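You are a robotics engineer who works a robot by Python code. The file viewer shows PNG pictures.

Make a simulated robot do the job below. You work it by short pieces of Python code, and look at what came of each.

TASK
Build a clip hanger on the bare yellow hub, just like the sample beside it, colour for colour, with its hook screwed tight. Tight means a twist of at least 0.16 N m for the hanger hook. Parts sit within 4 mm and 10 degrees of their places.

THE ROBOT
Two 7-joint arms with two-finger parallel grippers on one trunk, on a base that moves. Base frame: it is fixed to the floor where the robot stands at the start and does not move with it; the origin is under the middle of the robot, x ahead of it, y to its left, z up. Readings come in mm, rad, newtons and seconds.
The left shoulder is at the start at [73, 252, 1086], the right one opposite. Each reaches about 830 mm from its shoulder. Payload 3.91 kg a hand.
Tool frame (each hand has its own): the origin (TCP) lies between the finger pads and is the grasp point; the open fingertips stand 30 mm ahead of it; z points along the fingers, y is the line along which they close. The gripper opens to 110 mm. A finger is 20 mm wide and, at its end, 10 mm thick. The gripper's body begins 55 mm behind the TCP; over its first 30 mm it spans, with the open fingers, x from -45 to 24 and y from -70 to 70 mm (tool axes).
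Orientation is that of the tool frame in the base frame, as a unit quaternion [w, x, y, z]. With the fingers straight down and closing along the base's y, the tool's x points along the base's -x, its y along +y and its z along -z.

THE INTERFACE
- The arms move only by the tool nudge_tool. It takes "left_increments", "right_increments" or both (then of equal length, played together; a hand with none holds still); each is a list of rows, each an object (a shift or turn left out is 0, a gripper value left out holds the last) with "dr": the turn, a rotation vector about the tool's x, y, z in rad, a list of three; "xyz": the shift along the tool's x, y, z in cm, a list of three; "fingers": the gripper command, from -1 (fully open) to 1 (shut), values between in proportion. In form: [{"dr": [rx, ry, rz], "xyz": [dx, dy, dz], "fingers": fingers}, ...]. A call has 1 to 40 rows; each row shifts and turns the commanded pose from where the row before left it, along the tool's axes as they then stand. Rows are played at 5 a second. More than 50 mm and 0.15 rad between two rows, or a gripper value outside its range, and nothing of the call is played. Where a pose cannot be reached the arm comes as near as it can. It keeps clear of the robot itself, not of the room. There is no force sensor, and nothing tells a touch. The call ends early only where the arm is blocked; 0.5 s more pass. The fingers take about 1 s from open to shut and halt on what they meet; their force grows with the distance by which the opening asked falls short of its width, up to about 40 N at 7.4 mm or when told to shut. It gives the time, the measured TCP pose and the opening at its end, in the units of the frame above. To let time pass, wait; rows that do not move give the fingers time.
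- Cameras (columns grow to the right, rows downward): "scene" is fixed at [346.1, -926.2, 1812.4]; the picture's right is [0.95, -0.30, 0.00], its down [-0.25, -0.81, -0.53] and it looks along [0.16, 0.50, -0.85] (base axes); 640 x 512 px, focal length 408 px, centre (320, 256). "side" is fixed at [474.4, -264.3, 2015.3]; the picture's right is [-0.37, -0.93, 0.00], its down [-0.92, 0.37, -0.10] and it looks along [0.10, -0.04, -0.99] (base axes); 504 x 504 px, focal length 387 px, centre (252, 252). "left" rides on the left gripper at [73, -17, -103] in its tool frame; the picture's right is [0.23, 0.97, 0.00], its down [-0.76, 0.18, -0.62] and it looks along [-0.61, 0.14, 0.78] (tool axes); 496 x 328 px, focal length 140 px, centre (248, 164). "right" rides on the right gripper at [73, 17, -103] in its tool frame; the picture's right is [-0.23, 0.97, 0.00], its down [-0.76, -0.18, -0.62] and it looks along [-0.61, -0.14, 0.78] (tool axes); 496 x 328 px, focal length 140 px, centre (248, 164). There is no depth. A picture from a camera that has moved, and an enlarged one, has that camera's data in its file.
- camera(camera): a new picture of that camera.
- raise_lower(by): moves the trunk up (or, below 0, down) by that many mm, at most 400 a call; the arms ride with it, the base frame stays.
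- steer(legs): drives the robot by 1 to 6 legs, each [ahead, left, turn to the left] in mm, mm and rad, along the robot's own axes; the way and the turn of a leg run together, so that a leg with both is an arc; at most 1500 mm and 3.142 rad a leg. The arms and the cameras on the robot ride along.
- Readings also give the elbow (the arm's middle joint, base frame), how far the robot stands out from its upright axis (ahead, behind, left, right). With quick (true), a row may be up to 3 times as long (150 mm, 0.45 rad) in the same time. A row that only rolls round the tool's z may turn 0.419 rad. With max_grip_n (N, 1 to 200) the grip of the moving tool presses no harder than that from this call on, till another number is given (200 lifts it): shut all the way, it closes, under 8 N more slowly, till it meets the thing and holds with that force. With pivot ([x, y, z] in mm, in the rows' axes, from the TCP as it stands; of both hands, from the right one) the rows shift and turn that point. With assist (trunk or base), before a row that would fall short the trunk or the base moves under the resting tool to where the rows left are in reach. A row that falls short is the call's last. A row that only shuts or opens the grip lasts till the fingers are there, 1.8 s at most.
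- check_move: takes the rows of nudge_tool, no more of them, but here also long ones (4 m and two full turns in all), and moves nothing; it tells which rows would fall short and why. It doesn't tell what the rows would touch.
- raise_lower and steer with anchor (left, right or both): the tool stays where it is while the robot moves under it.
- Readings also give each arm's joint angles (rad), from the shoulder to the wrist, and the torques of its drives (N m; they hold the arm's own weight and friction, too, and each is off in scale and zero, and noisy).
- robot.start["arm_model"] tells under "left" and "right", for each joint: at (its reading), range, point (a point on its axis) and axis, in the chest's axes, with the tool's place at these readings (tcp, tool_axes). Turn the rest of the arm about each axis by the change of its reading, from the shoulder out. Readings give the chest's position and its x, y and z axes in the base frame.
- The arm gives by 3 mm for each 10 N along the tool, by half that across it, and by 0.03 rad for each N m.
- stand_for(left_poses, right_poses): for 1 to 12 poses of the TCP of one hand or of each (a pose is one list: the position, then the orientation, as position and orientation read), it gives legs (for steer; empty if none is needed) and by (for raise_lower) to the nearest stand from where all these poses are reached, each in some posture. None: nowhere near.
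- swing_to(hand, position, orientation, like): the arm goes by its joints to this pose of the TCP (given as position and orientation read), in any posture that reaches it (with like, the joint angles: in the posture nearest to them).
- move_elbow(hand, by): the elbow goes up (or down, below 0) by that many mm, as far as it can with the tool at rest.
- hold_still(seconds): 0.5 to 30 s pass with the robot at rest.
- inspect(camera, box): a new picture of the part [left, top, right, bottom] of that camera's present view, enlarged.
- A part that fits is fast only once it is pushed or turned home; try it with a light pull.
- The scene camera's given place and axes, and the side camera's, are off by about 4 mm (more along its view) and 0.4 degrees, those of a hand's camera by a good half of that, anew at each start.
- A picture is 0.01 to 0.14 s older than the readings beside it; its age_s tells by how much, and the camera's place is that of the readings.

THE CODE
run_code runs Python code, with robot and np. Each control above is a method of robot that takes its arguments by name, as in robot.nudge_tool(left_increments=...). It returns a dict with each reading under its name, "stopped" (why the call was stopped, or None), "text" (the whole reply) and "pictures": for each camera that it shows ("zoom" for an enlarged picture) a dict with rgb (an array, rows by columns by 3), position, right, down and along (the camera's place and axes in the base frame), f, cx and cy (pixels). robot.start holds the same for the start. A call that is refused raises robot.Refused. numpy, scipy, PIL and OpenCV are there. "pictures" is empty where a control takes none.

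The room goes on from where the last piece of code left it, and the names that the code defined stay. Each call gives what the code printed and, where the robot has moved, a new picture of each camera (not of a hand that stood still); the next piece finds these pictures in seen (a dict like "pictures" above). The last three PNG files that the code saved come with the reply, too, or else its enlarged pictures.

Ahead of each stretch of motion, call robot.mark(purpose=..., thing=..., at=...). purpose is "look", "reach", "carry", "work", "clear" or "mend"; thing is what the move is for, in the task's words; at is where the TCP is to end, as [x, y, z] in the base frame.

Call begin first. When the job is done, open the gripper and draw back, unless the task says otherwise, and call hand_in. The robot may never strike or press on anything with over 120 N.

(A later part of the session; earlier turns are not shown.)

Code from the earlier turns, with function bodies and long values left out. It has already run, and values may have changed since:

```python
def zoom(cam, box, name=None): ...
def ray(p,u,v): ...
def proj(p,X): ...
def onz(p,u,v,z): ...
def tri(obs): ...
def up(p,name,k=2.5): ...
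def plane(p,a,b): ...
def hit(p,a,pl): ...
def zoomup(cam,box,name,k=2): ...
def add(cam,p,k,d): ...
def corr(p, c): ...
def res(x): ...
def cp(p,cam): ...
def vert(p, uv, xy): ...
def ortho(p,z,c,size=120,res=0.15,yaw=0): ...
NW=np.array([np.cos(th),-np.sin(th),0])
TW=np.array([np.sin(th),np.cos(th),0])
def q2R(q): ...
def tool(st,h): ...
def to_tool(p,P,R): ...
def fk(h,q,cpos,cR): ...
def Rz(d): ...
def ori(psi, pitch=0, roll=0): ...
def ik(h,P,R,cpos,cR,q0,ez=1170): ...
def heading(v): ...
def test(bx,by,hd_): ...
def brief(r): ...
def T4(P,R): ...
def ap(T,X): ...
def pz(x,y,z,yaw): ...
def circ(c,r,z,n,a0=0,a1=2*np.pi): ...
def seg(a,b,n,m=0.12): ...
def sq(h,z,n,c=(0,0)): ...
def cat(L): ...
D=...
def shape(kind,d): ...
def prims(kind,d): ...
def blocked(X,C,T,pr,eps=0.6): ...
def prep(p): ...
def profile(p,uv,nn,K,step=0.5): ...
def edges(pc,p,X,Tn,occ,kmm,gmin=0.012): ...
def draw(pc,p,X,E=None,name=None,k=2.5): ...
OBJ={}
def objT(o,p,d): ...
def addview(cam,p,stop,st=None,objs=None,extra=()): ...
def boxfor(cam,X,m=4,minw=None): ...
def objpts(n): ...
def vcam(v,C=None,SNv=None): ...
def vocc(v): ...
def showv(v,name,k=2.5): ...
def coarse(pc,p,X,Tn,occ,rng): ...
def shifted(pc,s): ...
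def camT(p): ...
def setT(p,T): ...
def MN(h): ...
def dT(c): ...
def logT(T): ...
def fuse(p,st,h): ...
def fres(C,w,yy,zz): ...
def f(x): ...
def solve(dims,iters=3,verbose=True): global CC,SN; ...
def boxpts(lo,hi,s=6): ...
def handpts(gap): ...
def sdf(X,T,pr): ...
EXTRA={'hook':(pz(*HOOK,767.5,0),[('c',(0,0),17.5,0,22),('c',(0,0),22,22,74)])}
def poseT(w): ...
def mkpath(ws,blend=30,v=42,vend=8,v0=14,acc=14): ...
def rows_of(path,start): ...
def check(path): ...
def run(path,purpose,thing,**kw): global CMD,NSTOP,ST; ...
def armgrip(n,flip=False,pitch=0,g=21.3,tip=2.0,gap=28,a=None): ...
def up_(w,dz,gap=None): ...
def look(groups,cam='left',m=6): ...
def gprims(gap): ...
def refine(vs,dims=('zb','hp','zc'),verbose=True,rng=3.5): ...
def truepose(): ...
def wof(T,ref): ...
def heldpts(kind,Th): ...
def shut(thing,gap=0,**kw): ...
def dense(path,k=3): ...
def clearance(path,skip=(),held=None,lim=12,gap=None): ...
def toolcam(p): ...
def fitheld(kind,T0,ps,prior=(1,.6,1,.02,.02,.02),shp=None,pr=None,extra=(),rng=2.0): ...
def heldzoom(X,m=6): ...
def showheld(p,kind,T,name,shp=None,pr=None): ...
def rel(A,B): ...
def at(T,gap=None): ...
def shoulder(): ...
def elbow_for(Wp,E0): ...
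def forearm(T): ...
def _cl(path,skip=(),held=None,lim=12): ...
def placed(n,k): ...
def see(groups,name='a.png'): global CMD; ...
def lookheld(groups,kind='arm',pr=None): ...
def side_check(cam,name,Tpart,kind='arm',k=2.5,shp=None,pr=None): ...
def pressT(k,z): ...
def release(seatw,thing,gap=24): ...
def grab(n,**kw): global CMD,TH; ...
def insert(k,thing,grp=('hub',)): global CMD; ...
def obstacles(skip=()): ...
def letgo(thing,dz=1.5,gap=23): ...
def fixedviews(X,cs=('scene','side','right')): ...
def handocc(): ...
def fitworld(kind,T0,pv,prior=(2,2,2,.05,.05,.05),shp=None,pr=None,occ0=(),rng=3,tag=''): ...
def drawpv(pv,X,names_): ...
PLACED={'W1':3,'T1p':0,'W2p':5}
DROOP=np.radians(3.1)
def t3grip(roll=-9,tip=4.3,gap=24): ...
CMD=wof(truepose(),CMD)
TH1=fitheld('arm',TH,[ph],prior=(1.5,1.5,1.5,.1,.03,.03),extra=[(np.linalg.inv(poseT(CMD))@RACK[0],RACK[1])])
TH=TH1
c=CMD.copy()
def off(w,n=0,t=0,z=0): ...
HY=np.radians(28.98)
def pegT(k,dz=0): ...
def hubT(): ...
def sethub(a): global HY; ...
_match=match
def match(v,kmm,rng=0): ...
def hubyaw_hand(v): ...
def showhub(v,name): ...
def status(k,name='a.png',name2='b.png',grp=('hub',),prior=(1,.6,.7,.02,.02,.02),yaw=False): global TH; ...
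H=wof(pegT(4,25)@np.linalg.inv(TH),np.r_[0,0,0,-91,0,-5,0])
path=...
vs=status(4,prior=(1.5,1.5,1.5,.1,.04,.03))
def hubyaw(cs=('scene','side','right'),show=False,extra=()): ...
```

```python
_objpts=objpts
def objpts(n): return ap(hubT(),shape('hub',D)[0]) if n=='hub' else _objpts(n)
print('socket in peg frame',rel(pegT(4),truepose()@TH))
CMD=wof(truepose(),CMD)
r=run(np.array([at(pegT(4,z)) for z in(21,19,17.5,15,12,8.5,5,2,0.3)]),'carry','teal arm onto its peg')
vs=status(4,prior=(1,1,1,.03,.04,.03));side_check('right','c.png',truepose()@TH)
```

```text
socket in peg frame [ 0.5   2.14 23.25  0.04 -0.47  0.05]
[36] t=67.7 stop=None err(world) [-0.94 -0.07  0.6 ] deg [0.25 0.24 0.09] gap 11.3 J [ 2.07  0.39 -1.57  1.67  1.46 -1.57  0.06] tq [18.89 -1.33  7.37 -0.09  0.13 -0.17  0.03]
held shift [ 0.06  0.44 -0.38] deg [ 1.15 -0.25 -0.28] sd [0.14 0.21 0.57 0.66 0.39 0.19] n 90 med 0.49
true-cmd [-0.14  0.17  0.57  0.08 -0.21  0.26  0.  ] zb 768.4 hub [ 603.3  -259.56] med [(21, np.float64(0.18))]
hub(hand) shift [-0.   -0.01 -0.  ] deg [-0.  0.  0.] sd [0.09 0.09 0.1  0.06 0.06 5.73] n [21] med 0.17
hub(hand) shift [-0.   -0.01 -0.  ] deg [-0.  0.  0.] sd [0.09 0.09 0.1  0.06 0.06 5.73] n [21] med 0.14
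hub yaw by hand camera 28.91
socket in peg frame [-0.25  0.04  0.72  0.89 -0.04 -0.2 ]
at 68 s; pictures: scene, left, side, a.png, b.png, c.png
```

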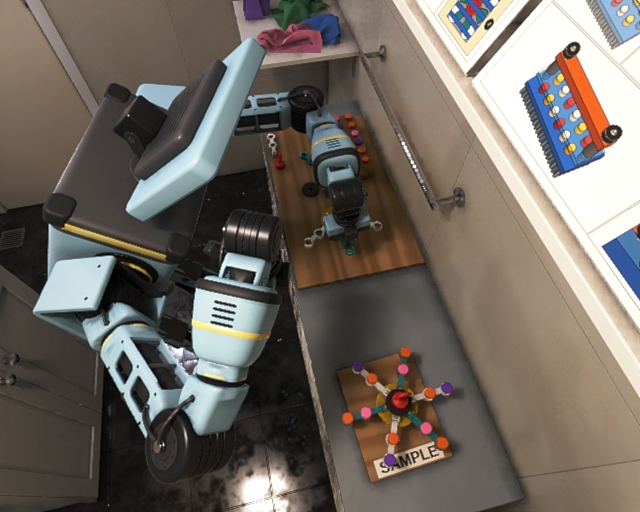

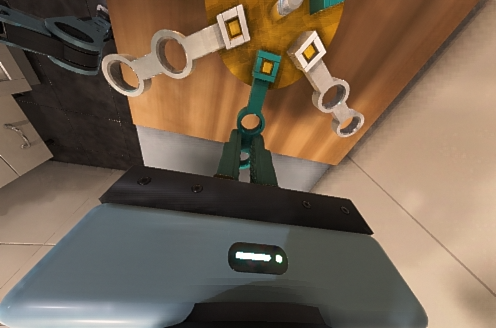

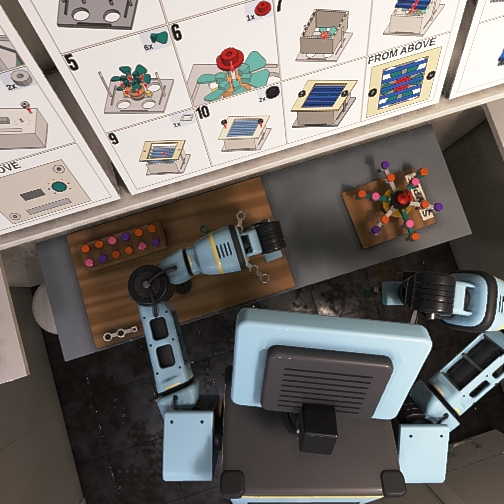

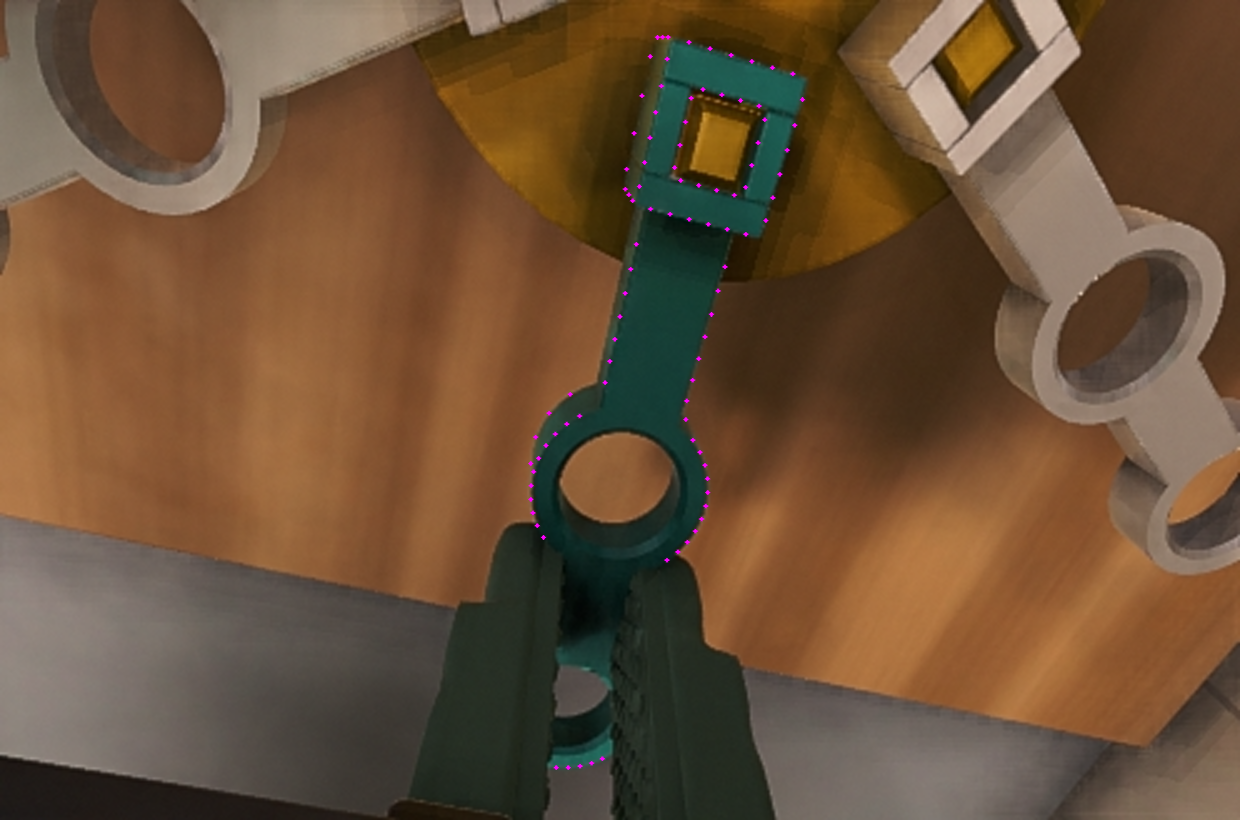

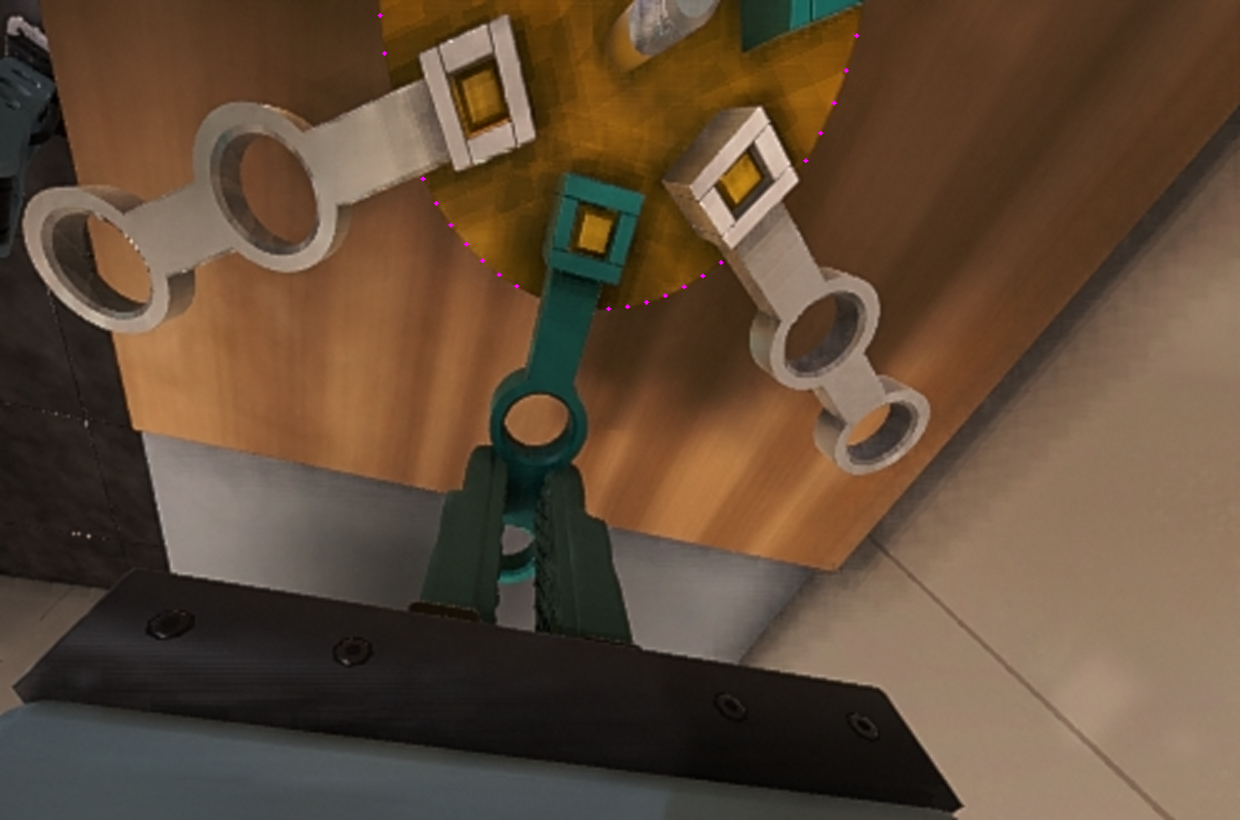

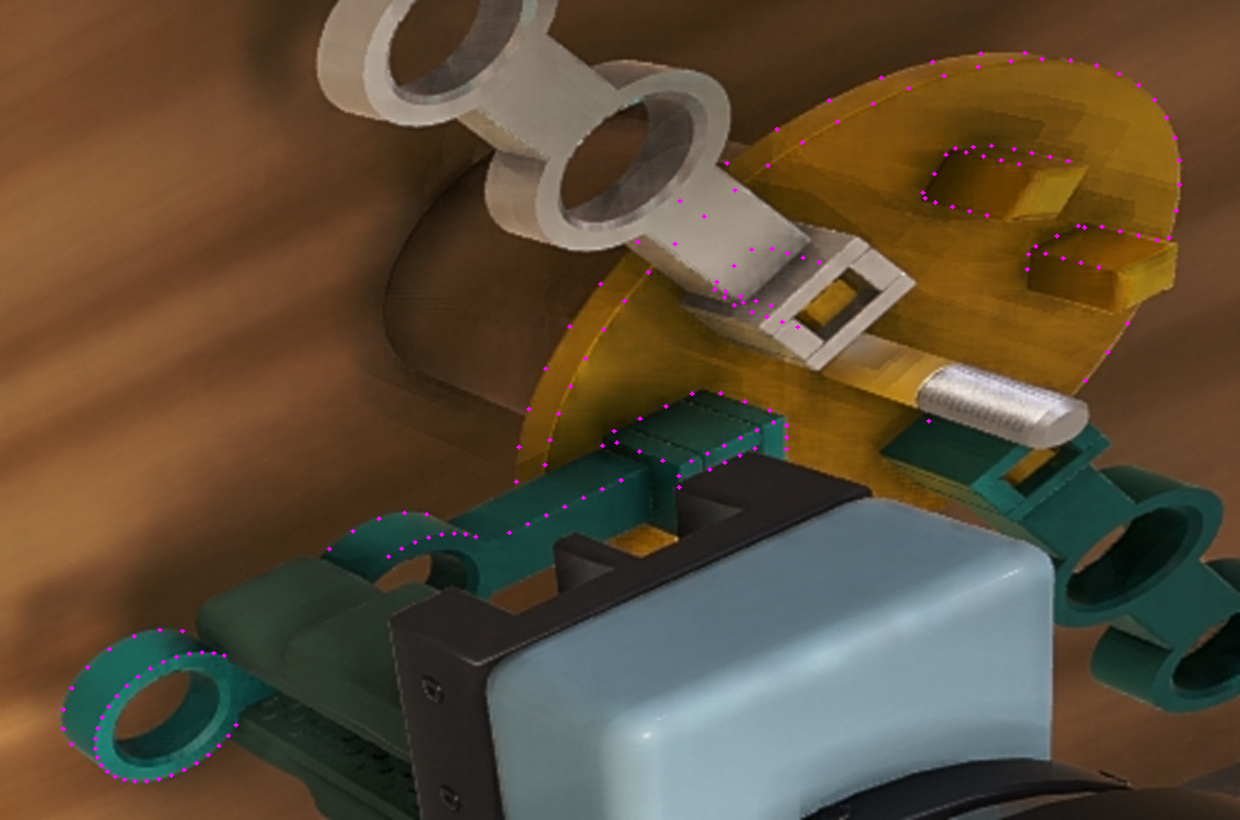

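```python
r=letgo('teal arm',dz=-0.3,gap=26);PLACED['T3p']=4;sethub(HY)
G=armgrip('T2',flip=True,gap=26,a=117,tip=1.8,g=21);Hv=up_(G,26)
path=mkpath([CMD,up_(CMD,58),[625,-60,930,-70,0,0,26],up_(G,70),Hv],blend=[22,50,25])
clearance(path,lim=15)
r=run(path,'reach','teal arm')
w=see([['T2'],['W3']])
hubyaw()
def armsfit():
    for n,k in PLACED.items():
        pv=fixedviews(ap(EXTRA[n][0],shape('arm',D)[0]));T=fitworld('arm',EXTRA[n][0],pv,prior=(.7,.7,1,.03,.03,.06),occ0=handocc()+[(hubT(),prims('hub',D)[:3])]+[v for m,v in EXTRA.items() if m!=n],tag=n)
armsfit()
zz=zoomup('scene',[285,180,395,268],'b.png')
```

```text
[37] t=68.5 stop=None err(world) [-0.94 -0.07  0.9 ] deg [ 0.25  0.24 -0.07] gap 26.2 J [ 2.08  0.39 -1.57  1.67  1.46 -1.57  0.06] tq [18.42  0.35  7.43  0.37  0.05 -0.1   0.06]
hub yaw 28.91
clearance (of 45 ): {'fing-T3p': (2.9, 0), 'fing-T2': (12.0, 44)}
[38] t=71.9 stop=None err(world) [-1.94  0.71  3.9 ] deg [0.14 0.45 0.17] gap 26.2 J [ 1.87  1.44 -1.52  2.01  1.47 -1.42 -0.15] tq [ 9.01  3.55  6.97  0.54  0.02 -0.04  0.09]
true-cmd [-1.79  0.77  3.17  0.14 -0.34  0.32  0.  ] zb 768.44 med [np.float64(0.32), None]
[34, 29, 28, 29, 37, 26, 51, 28, 25, 20, 24, 33, 32]
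hub yaw 28.91
hub shift [0.05 0.01 0.01] deg [ 0.02 -0.01  0.06] sd [0.08 0.05 0.11 0.09 0.09 0.2 ] n [91, 76, 89] med 0.59
hub shift [-0.  0. -0.] deg [ 0.01 -0.    0.  ] sd [0.08 0.05 0.11 0.09 0.09 0.2 ] n [91, 76, 89] med 0.6
hub yaw 28.97
W1 shift [-0.54  0.59  0.11] deg [0.95 0.07 0.25] sd [0.07 0.08 0.12 0.29 0.11 0.05] n [147, 133, 145] med 0.36
T1p shift [-0.3  -0.07  0.07] deg [-1.36  0.06  0.21] sd [0.08 0.08 0.11 0.27 0.08 0.06] n [145, 134, 129] med 0.48
W2p shift [-0.31 -0.12  0.16] deg [ 0.43 -0.07  0.16] sd [0.05 0.11 0.11 0.28 0.1  0.08] n [143, 136, 141] med 0.49
T3p shift [-0.48  0.5   0.08] deg [-0.01  0.02  0.15] sd [0.06 0.1  0.11 0.33 0.12 0.07] n [147, 135, 145] med 0.49
at 72 s; pictures: scene, left, side, a.png, b.png
```

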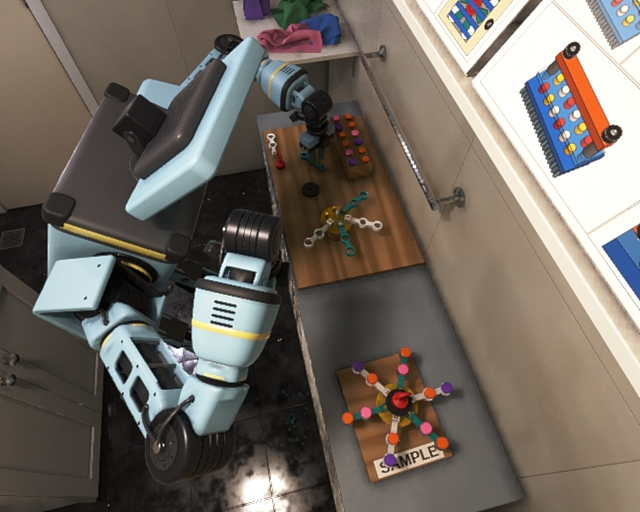

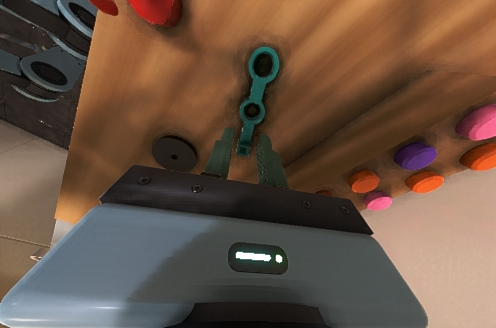

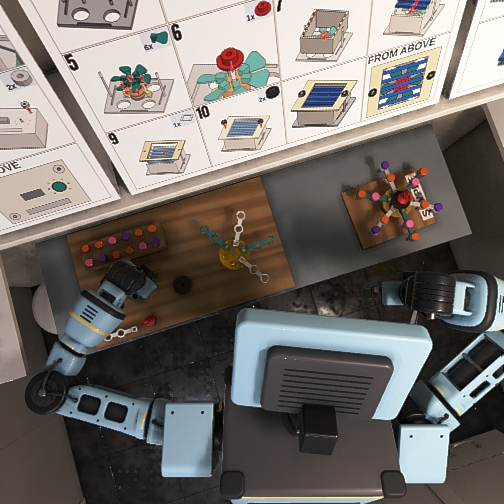

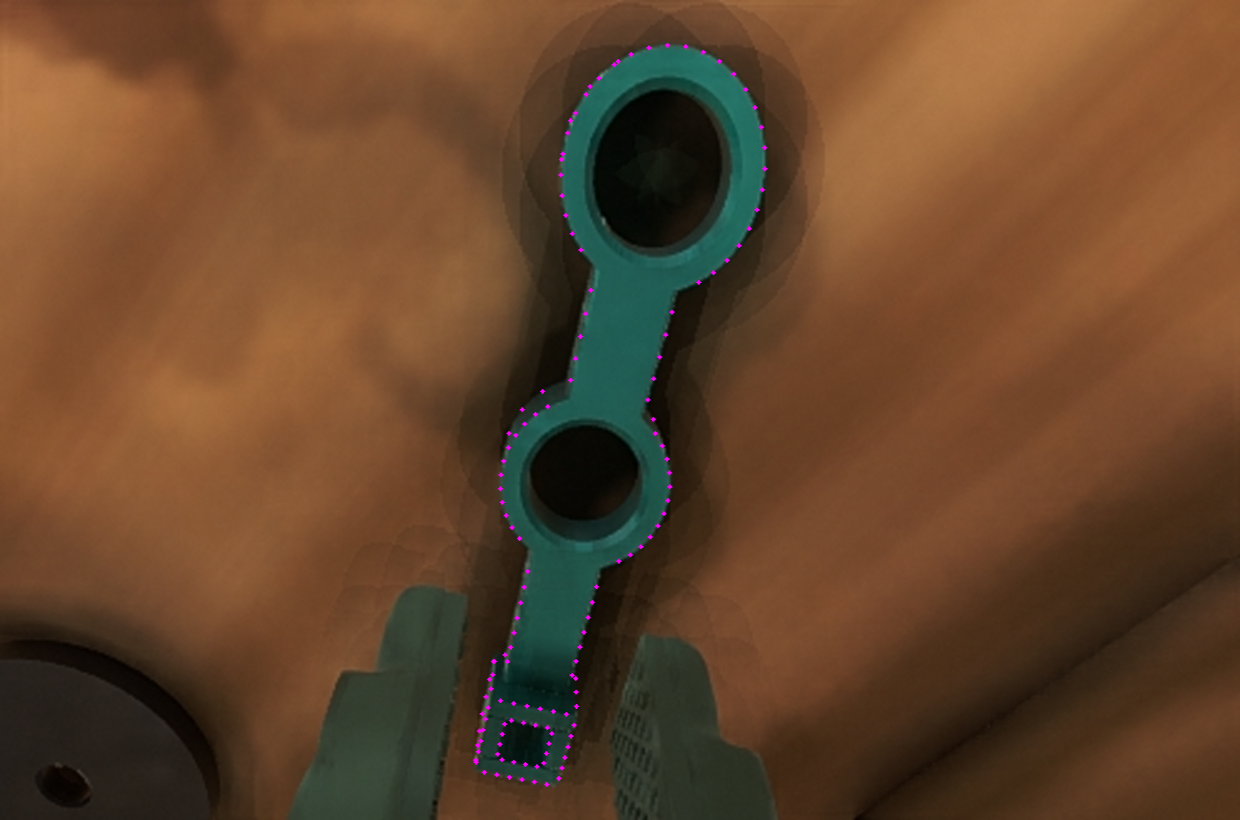

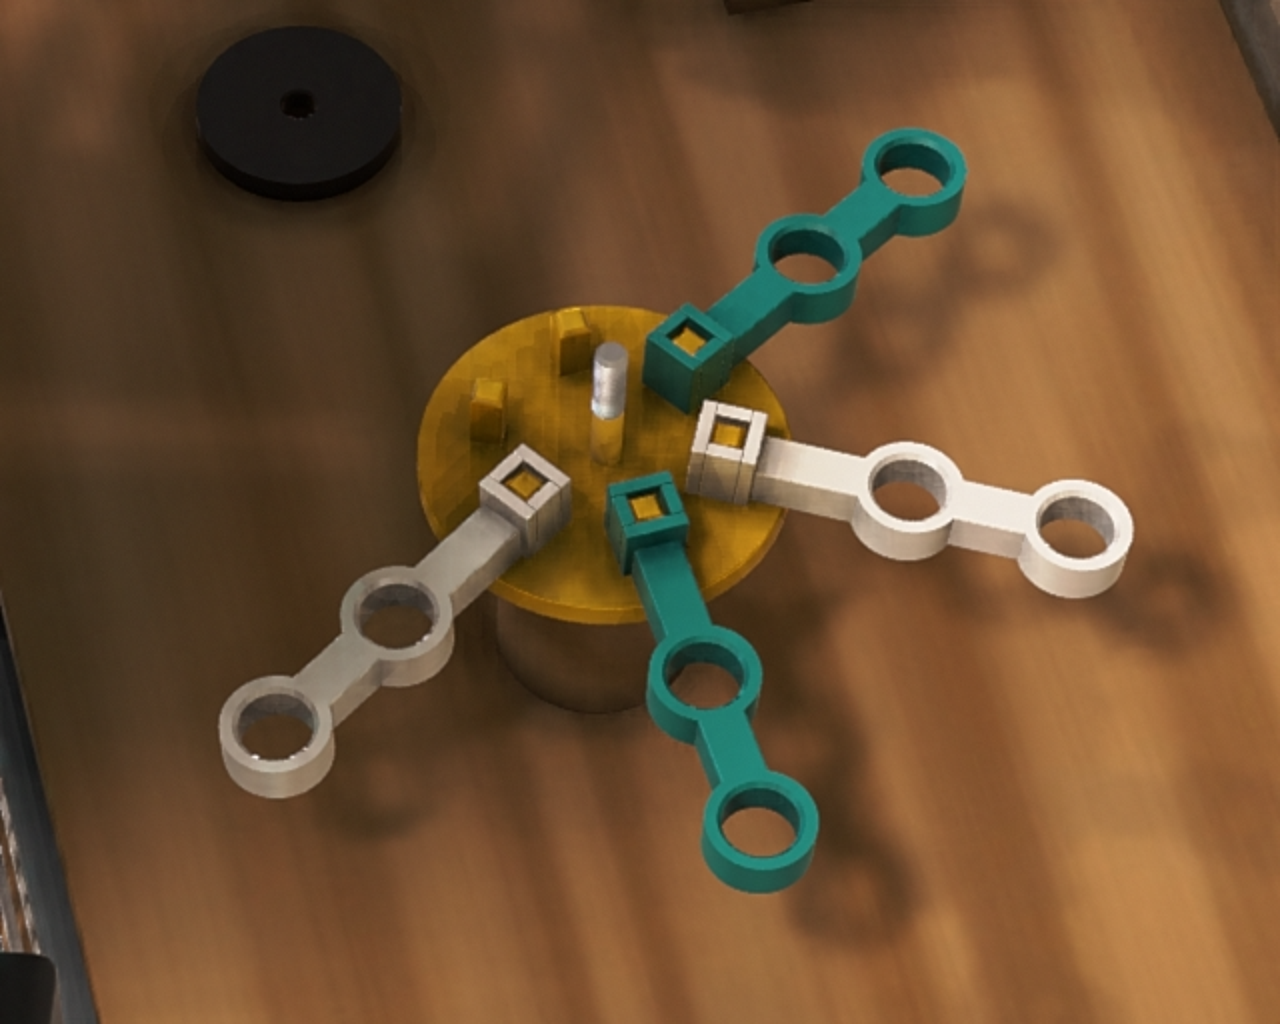

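```python
grab('T2',flip=True,g=21,a=117)
H=wof(pegT(2,21)@np.linalg.inv(TH),np.r_[0,0,0,-31,0,0,0]);print(H)
path=mkpath([CMD,up_(CMD,60),[575,-150,915,-40,0,0,0],up_(H,14),H],blend=[25,40,10],v=38,vend=5,acc=11)
clearance(path,held=heldpts('arm',TH),gap=12,lim=20)
```

```text
[39] t=73.0 stop=None err(world) [1.45 0.33 0.46] deg [-0.08 -0.35  0.15] gap 25.3 J [ 1.81  1.42 -1.55  1.99  1.41 -1.33 -0.15] tq [9.36 5.14 6.72 0.81 0.05 0.03 0.02]
[40] t=73.8 stop=None err(world) [1.25 0.53 0.46] deg [-0.08 -0.35  0.15] gap 10.8 J [ 1.81  1.42 -1.55  1.99  1.41 -1.33 -0.15] tq [10.31  3.84  6.9   0.54 -0.01 -0.04  0.01]
[ 559.61 -233.28  898.7   -31.03    0.      0.      0.  ]
clearance (of 39 ): {'held-board': (4.5, 0), 'held-hub': (5.0, 38), 'fing-board': (6.3, 0), 'held-W1': (9.0, 38), 'fing-hub': (10.3, 38)}
at 74 s; pictures: scene, left, side
```

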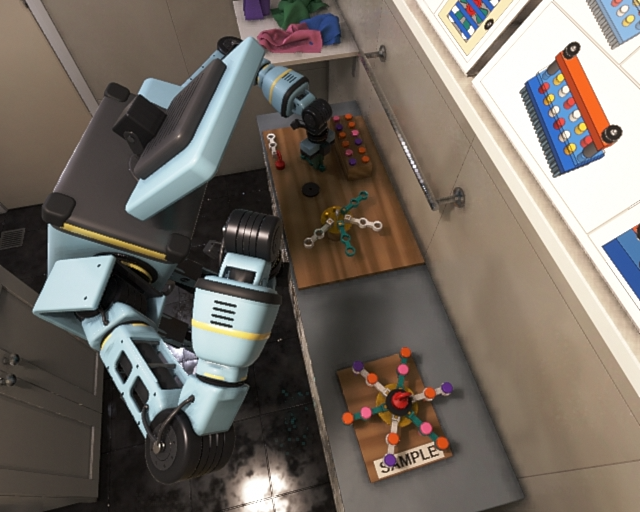

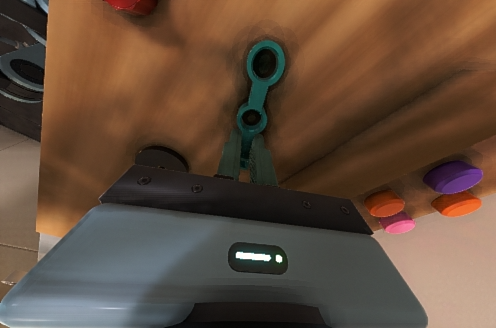

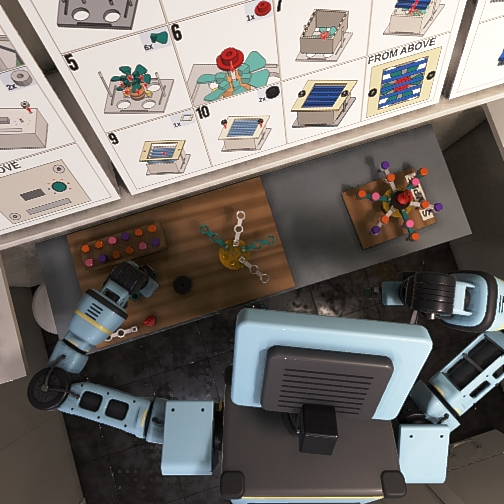

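```python
H=up_(H,2.5)
path=mkpath([CMD,up_(CMD,60),[575,-150,917,-40,0,0,0],up_(H,14),H],blend=[25,40,10],v=38,vend=5,acc=11)
r=run(path,'carry','teal arm')
vs=status(2,grp=('hub','washer2'));side_check('right','c.png',truepose()@TH)
def heldcheck(kind='arm',cs=('scene','right'),**kw):
    T=truepose()@TH;pv=fixedviews(ap(T,(kw.get('shp') or shape(kind,D))[0]),cs)
    return fitworld(kind,T,pv,prior=(1,1,1,.01,.01,.01),occ0=handocc()+[(hubT(),prims('hub',D)[:3])]+list(EXTRA.values()),tag='held by resting cameras',rng=1.5,**kw)
T=heldcheck()
```

```text
[41] t=76.9 stop=None err(world) [ 0.19 -1.62 -3.8 ] deg [ 0.08 -0.14 -0.07] gap 10.4 J [ 2.1   0.77 -1.55  2.08  1.57 -1.59  1.15] tq [14.92  0.6   7.24  0.21  0.13 -0.01  0.09]
held shift [ 0.09 -0.06 -0.03] deg [0.2  0.59 0.11] sd [0.09 0.24 0.38 0.71 0.45 0.15] n 79 med 0.42
true-cmd [-0.14 -1.01 -3.4  -0.12  0.11 -0.17  0.  ] zb 768.45 hub [ 603.34 -259.57] med [(16, np.float64(0.46)), (51, np.float64(0.22))]
hub(hand) shift [ 0. -0.  0.] deg [ 0.    0.   -0.63] sd [0.09 0.09 0.1  0.06 0.06 3.65] n [16] med 0.39
hub(hand) shift [ 0.   -0.02  0.01] deg [ 0.   0.  -0.1] sd [0.07 0.09 0.1  0.06 0.06 5.7 ] n [16] med 0.4
hub yaw by hand camera 28.24
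socket in peg frame [-0.34  0.84 20.09  0.04  0.7  -0.01]
held by resting cameras shift [0.1  0.55 1.03] deg [ 0.5  -0.68 -0.07] sd [0.07 0.25 0.23 0.29 0.2  0.2 ] n [114, 113] med 0.52
at 77 s; pictures: scene, left, side, a.png, b.png, c.png
```

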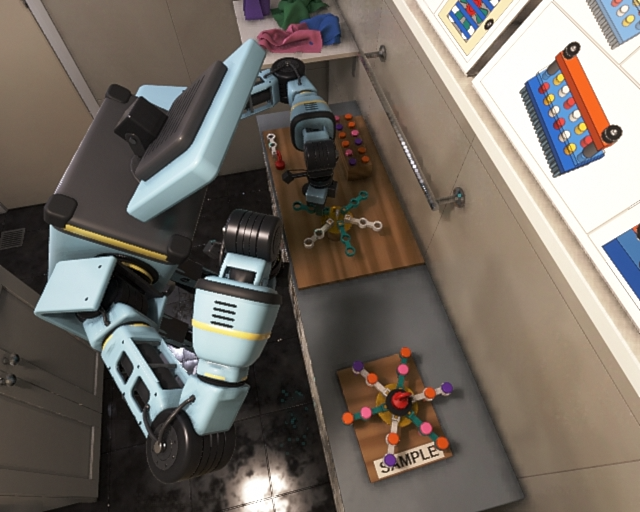

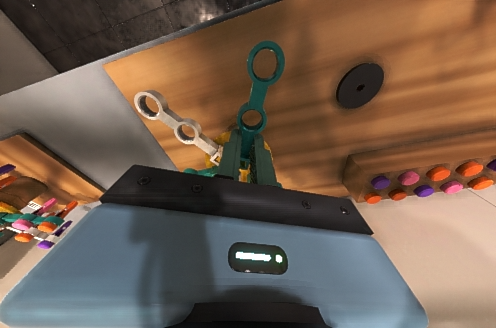

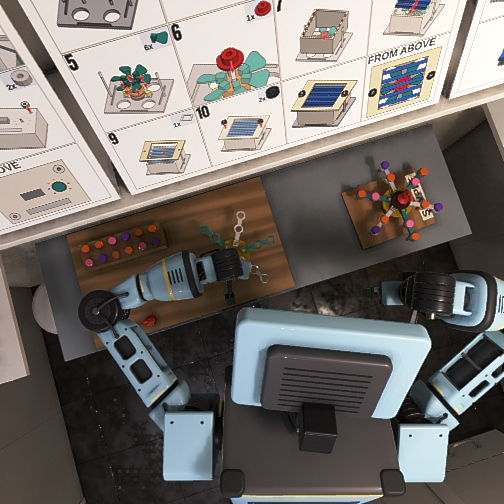

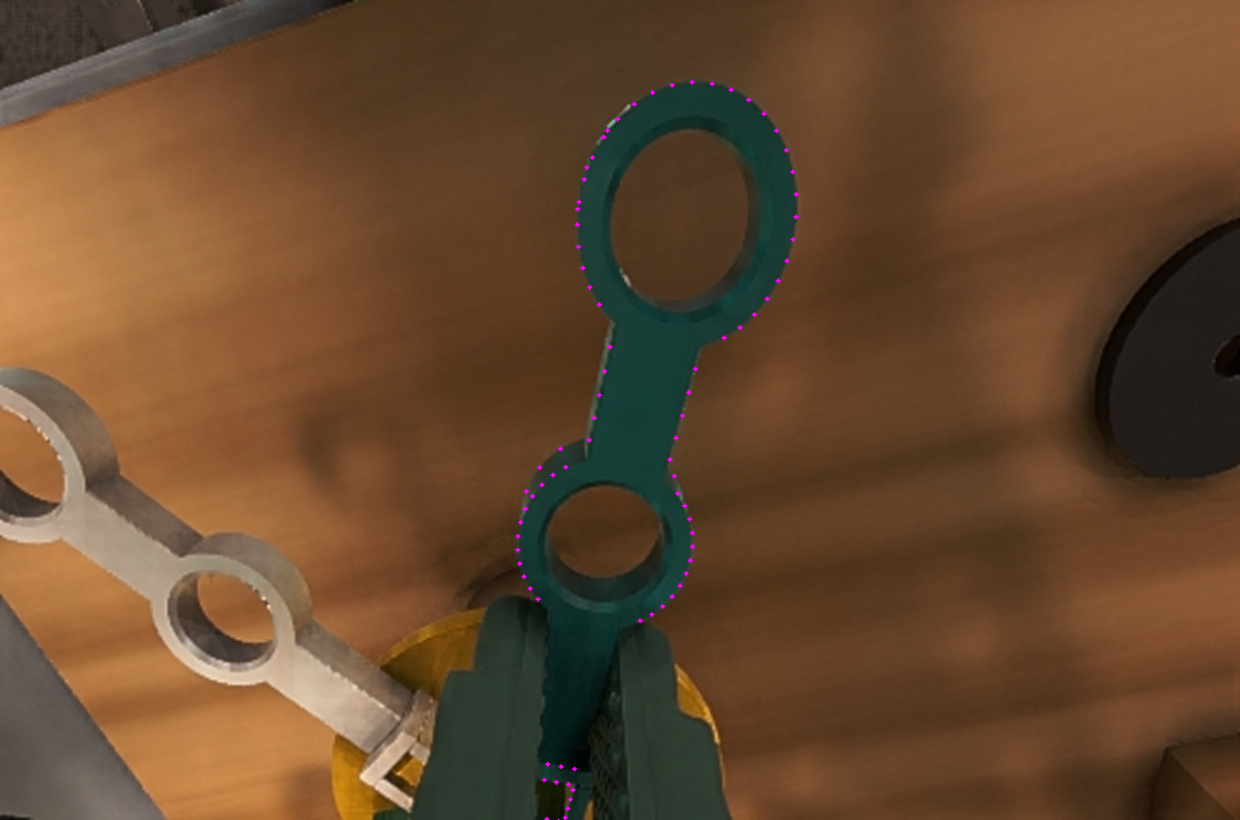

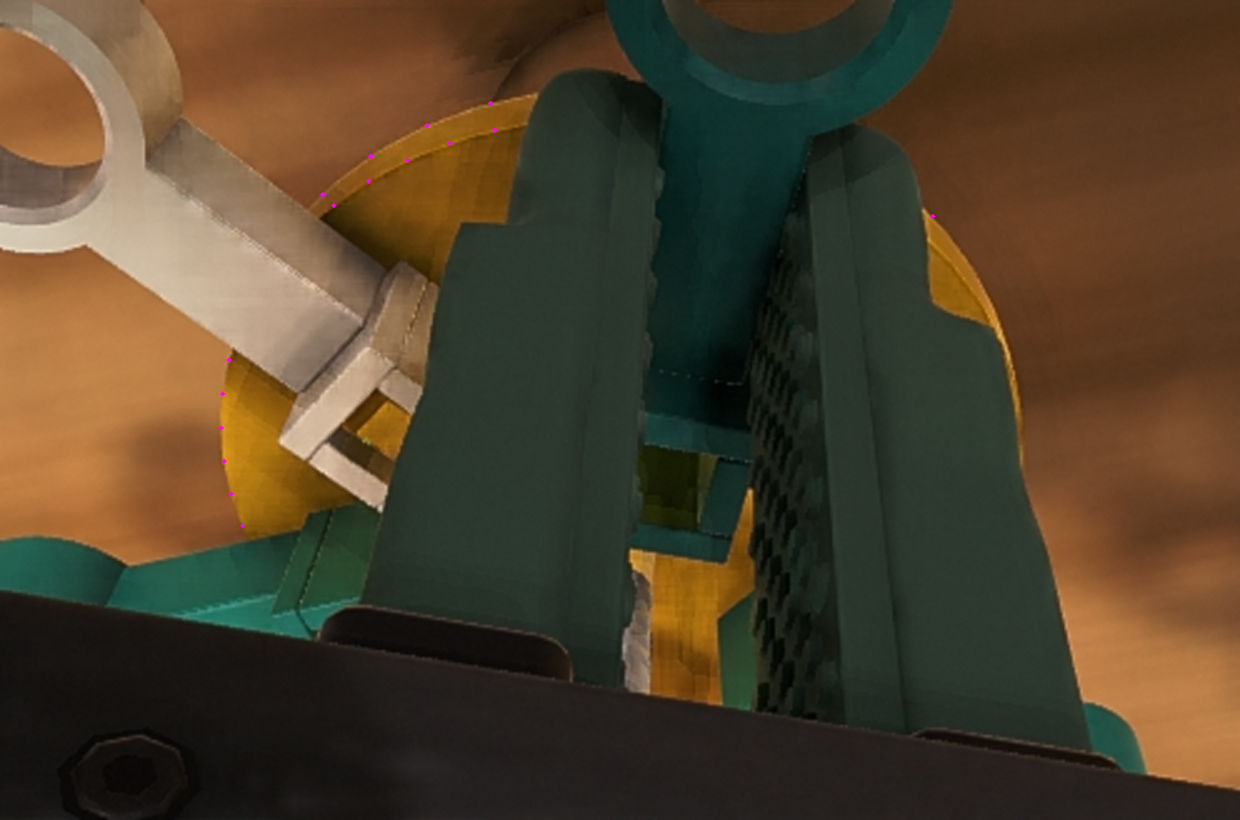

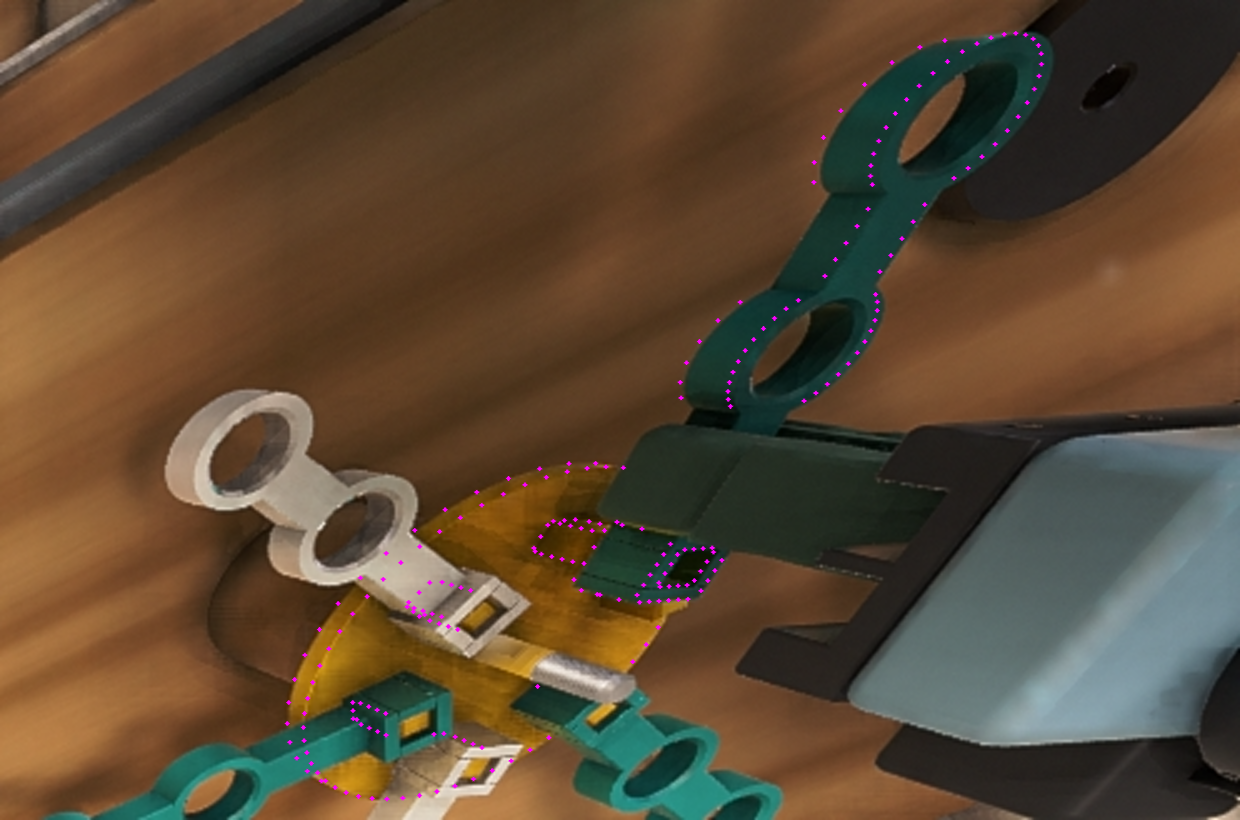

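```python
TH=TH@dT(np.array([0.05,0.15,0.5,0,np.radians(-0.6),0]))
CMD=wof(truepose(),CMD)
r=run(np.array([at(pegT(2,z)) for z in(19,17.5,15,11,7,3.5,1,-0.7)]),'carry','teal arm onto its peg')
vs=status(2,grp=('hub','washer2'));side_check('right','c.png',truepose()@TH)
```

```text
[42] t=78.7 stop=None err(world) [0.54 0.74 1.85] deg [-0.06  0.08 -0.08] gap 10.4 J [ 2.07  0.77 -1.57  2.08  1.53 -1.56  1.14] tq [15.46  0.21  6.73  0.43  0.08 -0.04  0.06]
held shift [-0.07 -0.04 -0.26] deg [ 0.28  0.81 -0.1 ] sd [0.09 0.23 0.37 0.71 0.45 0.15] n 79 med 0.33
true-cmd [ 0.13  0.23  2.17 -0.08  0.    0.11  0.  ] zb 768.45 hub [ 603.35 -259.54] med [(12, np.float64(0.43)), (51, np.float64(0.58))]
hub(hand) shift [ 0.01  0.01 -0.01] deg [ 0.   -0.    0.01] sd [0.08 0.09 0.1  0.06 0.06 5.73] n [12] med 0.42
hub(hand) shift [ 0.01  0.01 -0.01] deg [ 0. -0.  0.] sd [0.08 0.09 0.1  0.06 0.06 5.73] n [12] med 0.39
hub yaw by hand camera 28.99
socket in peg frame [-0.08 -0.18  1.21  0.38  0.81 -0.18]
at 79 s; pictures: scene, left, side, a.png, b.png, c.png
```

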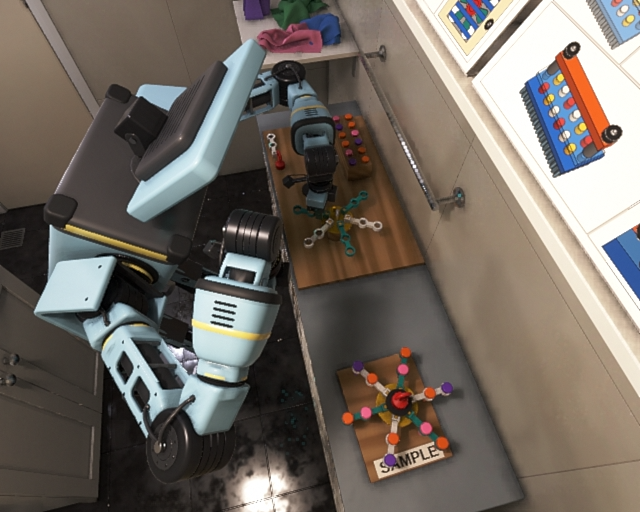

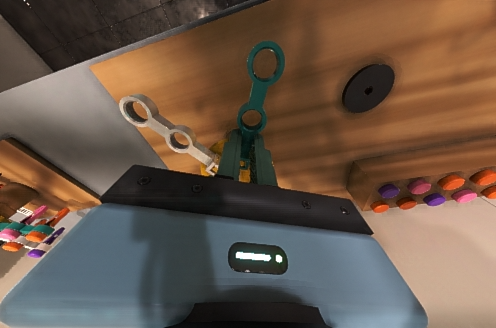

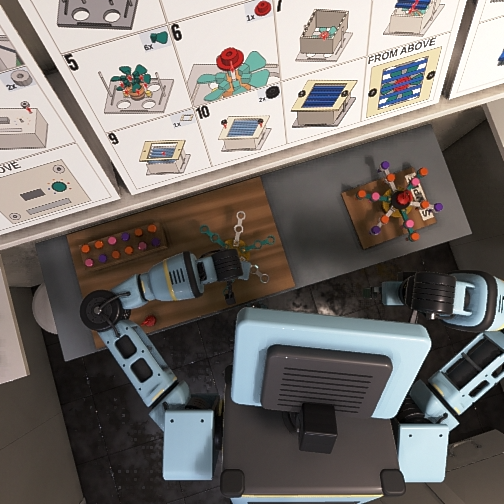

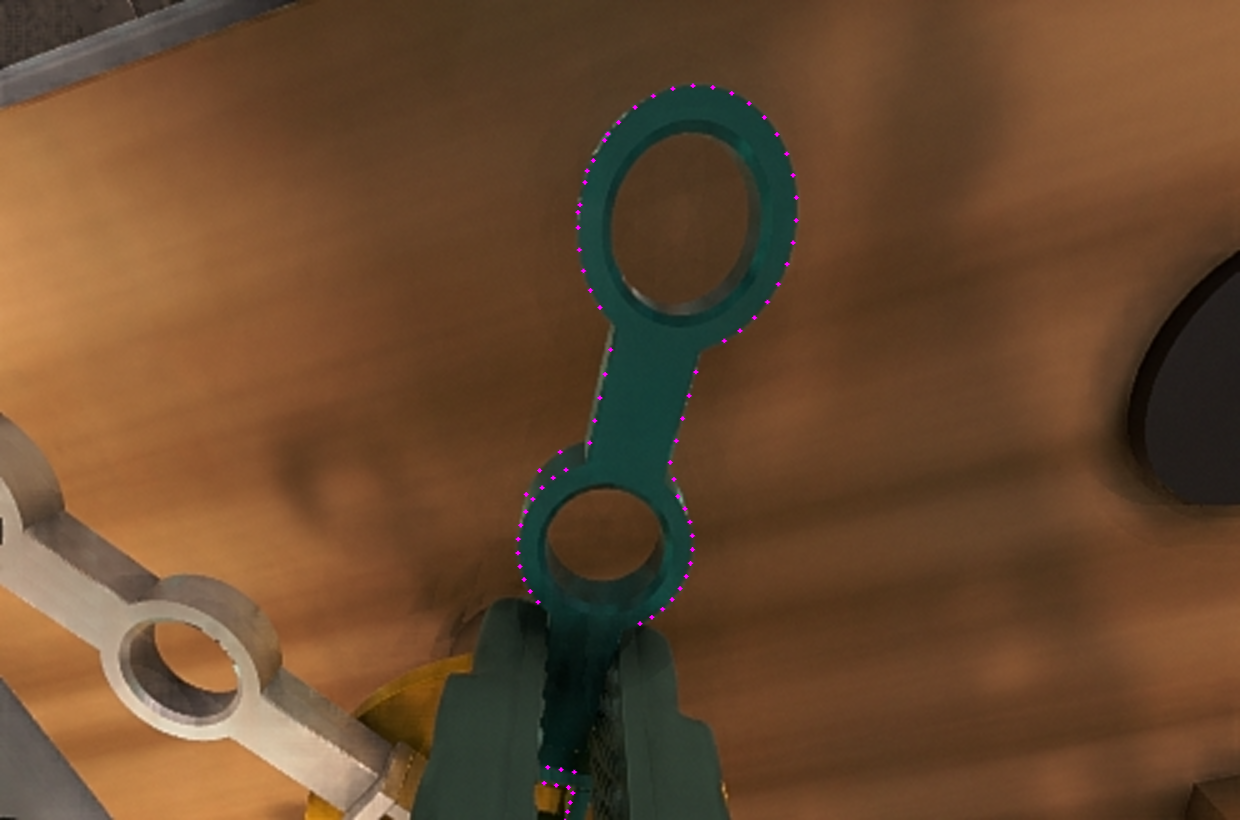

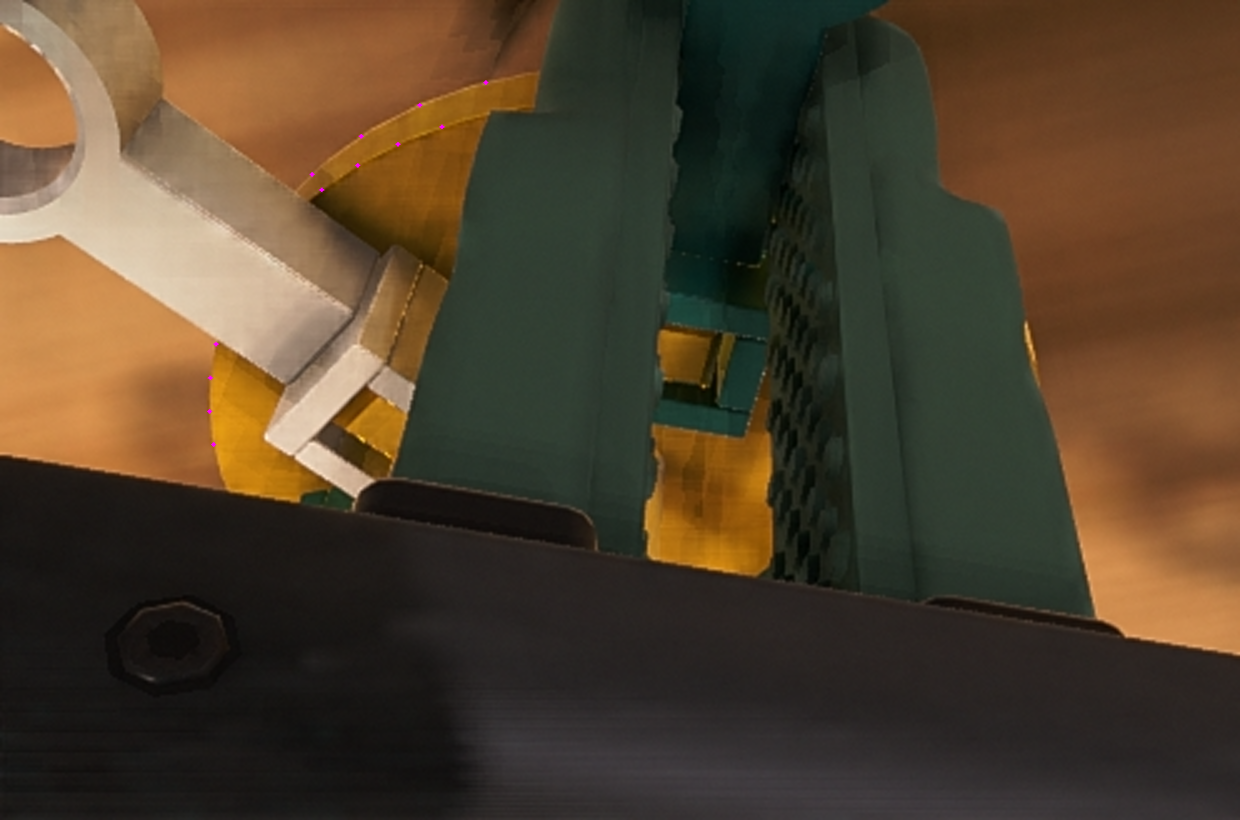

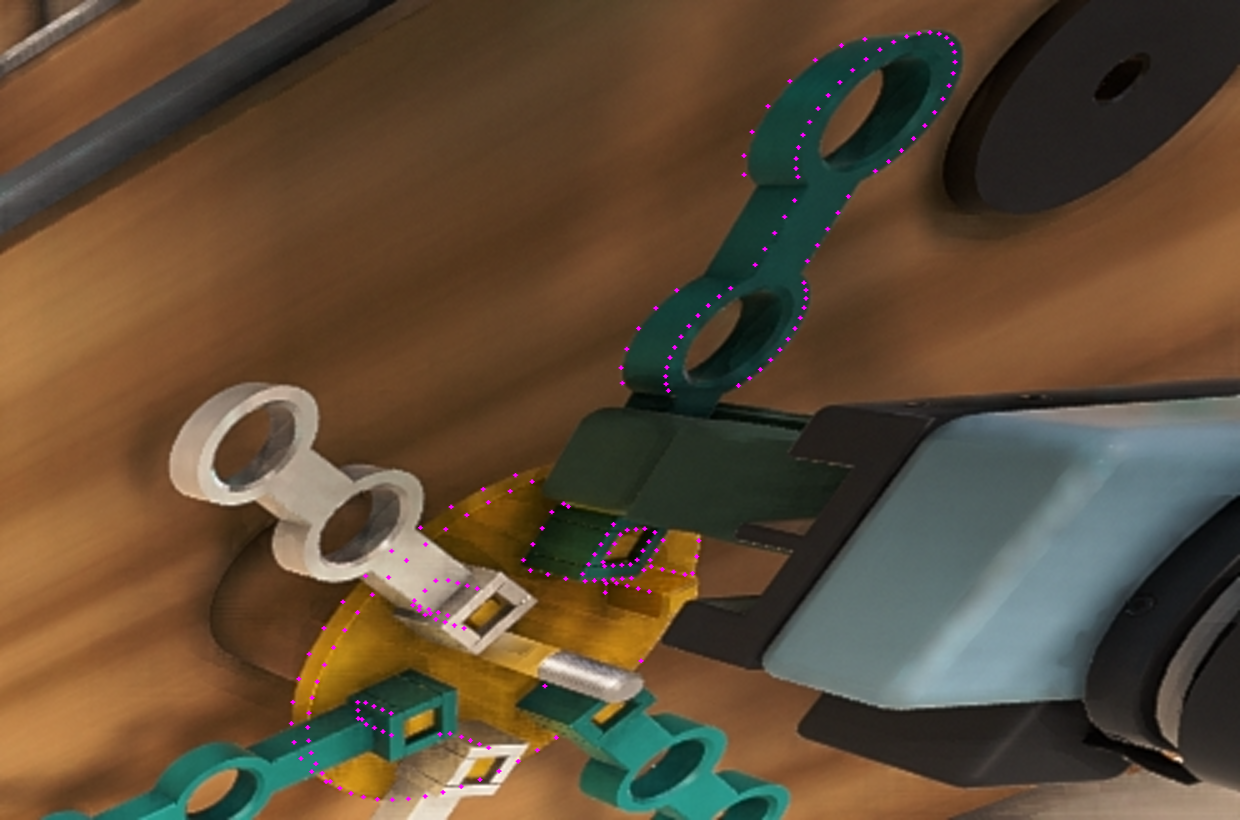

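```python
r=letgo('teal arm',dz=0.8,gap=24);PLACED['T2p']=2;sethub(HY)
G=armgrip('W3',flip=True,gap=26,a=84,tip=1.8,g=21);Hv=up_(G,24)
path=mkpath([CMD,up_(CMD,45),[515,60,915,-85,0,0,26],up_(G,85),Hv],blend=[22,40,30])
clearance(path,lim=25);check(path)
r=run(path,'reach','white arm')
w=see([['W3']])
hubyaw()
```

```text
[43] t=79.6 stop=None err(world) [0.44 0.84 0.95] deg [-0.06  0.08 -0.08] gap 23.7 J [ 2.07  0.77 -1.57  2.08  1.53 -1.56  1.14] tq [15.1  -0.35  7.16  0.33  0.05  0.01  0.07]
hub yaw 28.97
clearance (of 51 ): {'fing-T2p': (4.7, 1), 'fing-hub': (5.9, 0), 'fing-W3': (10.4, 50), 'fing-W1': (15.4, 0)}
check: every row is in reach
[44] t=83.5 stop=None err(world) [ 0.55  2.52 -0.05] deg [ 0.08 -0.08  0.31] gap 25.5 J [ 2.    1.99 -1.76  2.3   1.41 -1.33 -0.96] tq [ 1.06  2.66  5.97  0.96  0.   -0.08 -0.03]
true-cmd [ 0.35  1.42  0.4   0.34  0.01 -0.08  0.  ] zb 768.43 med [np.float64(0.32)]
[19, 13, 12, 10, 14, 8, 26, 10, 13, 8, 11, 12, 27]
hub yaw 37.97
hub shift [-0.05  0.02  0.12] deg [ 0.02  0.01 -0.87] sd [0.09 0.06 0.13 0.1  0.09 0.41] n [58, 60, 46] med 0.52
hub shift [-0.01  0.    0.04] deg [0.01 0.02 0.09] sd [0.09 0.06 0.13 0.1  0.09 0.41] n [59, 60, 47] med 0.51
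hub yaw 37.19
at 83 s; pictures: scene, left, side, a.png
```

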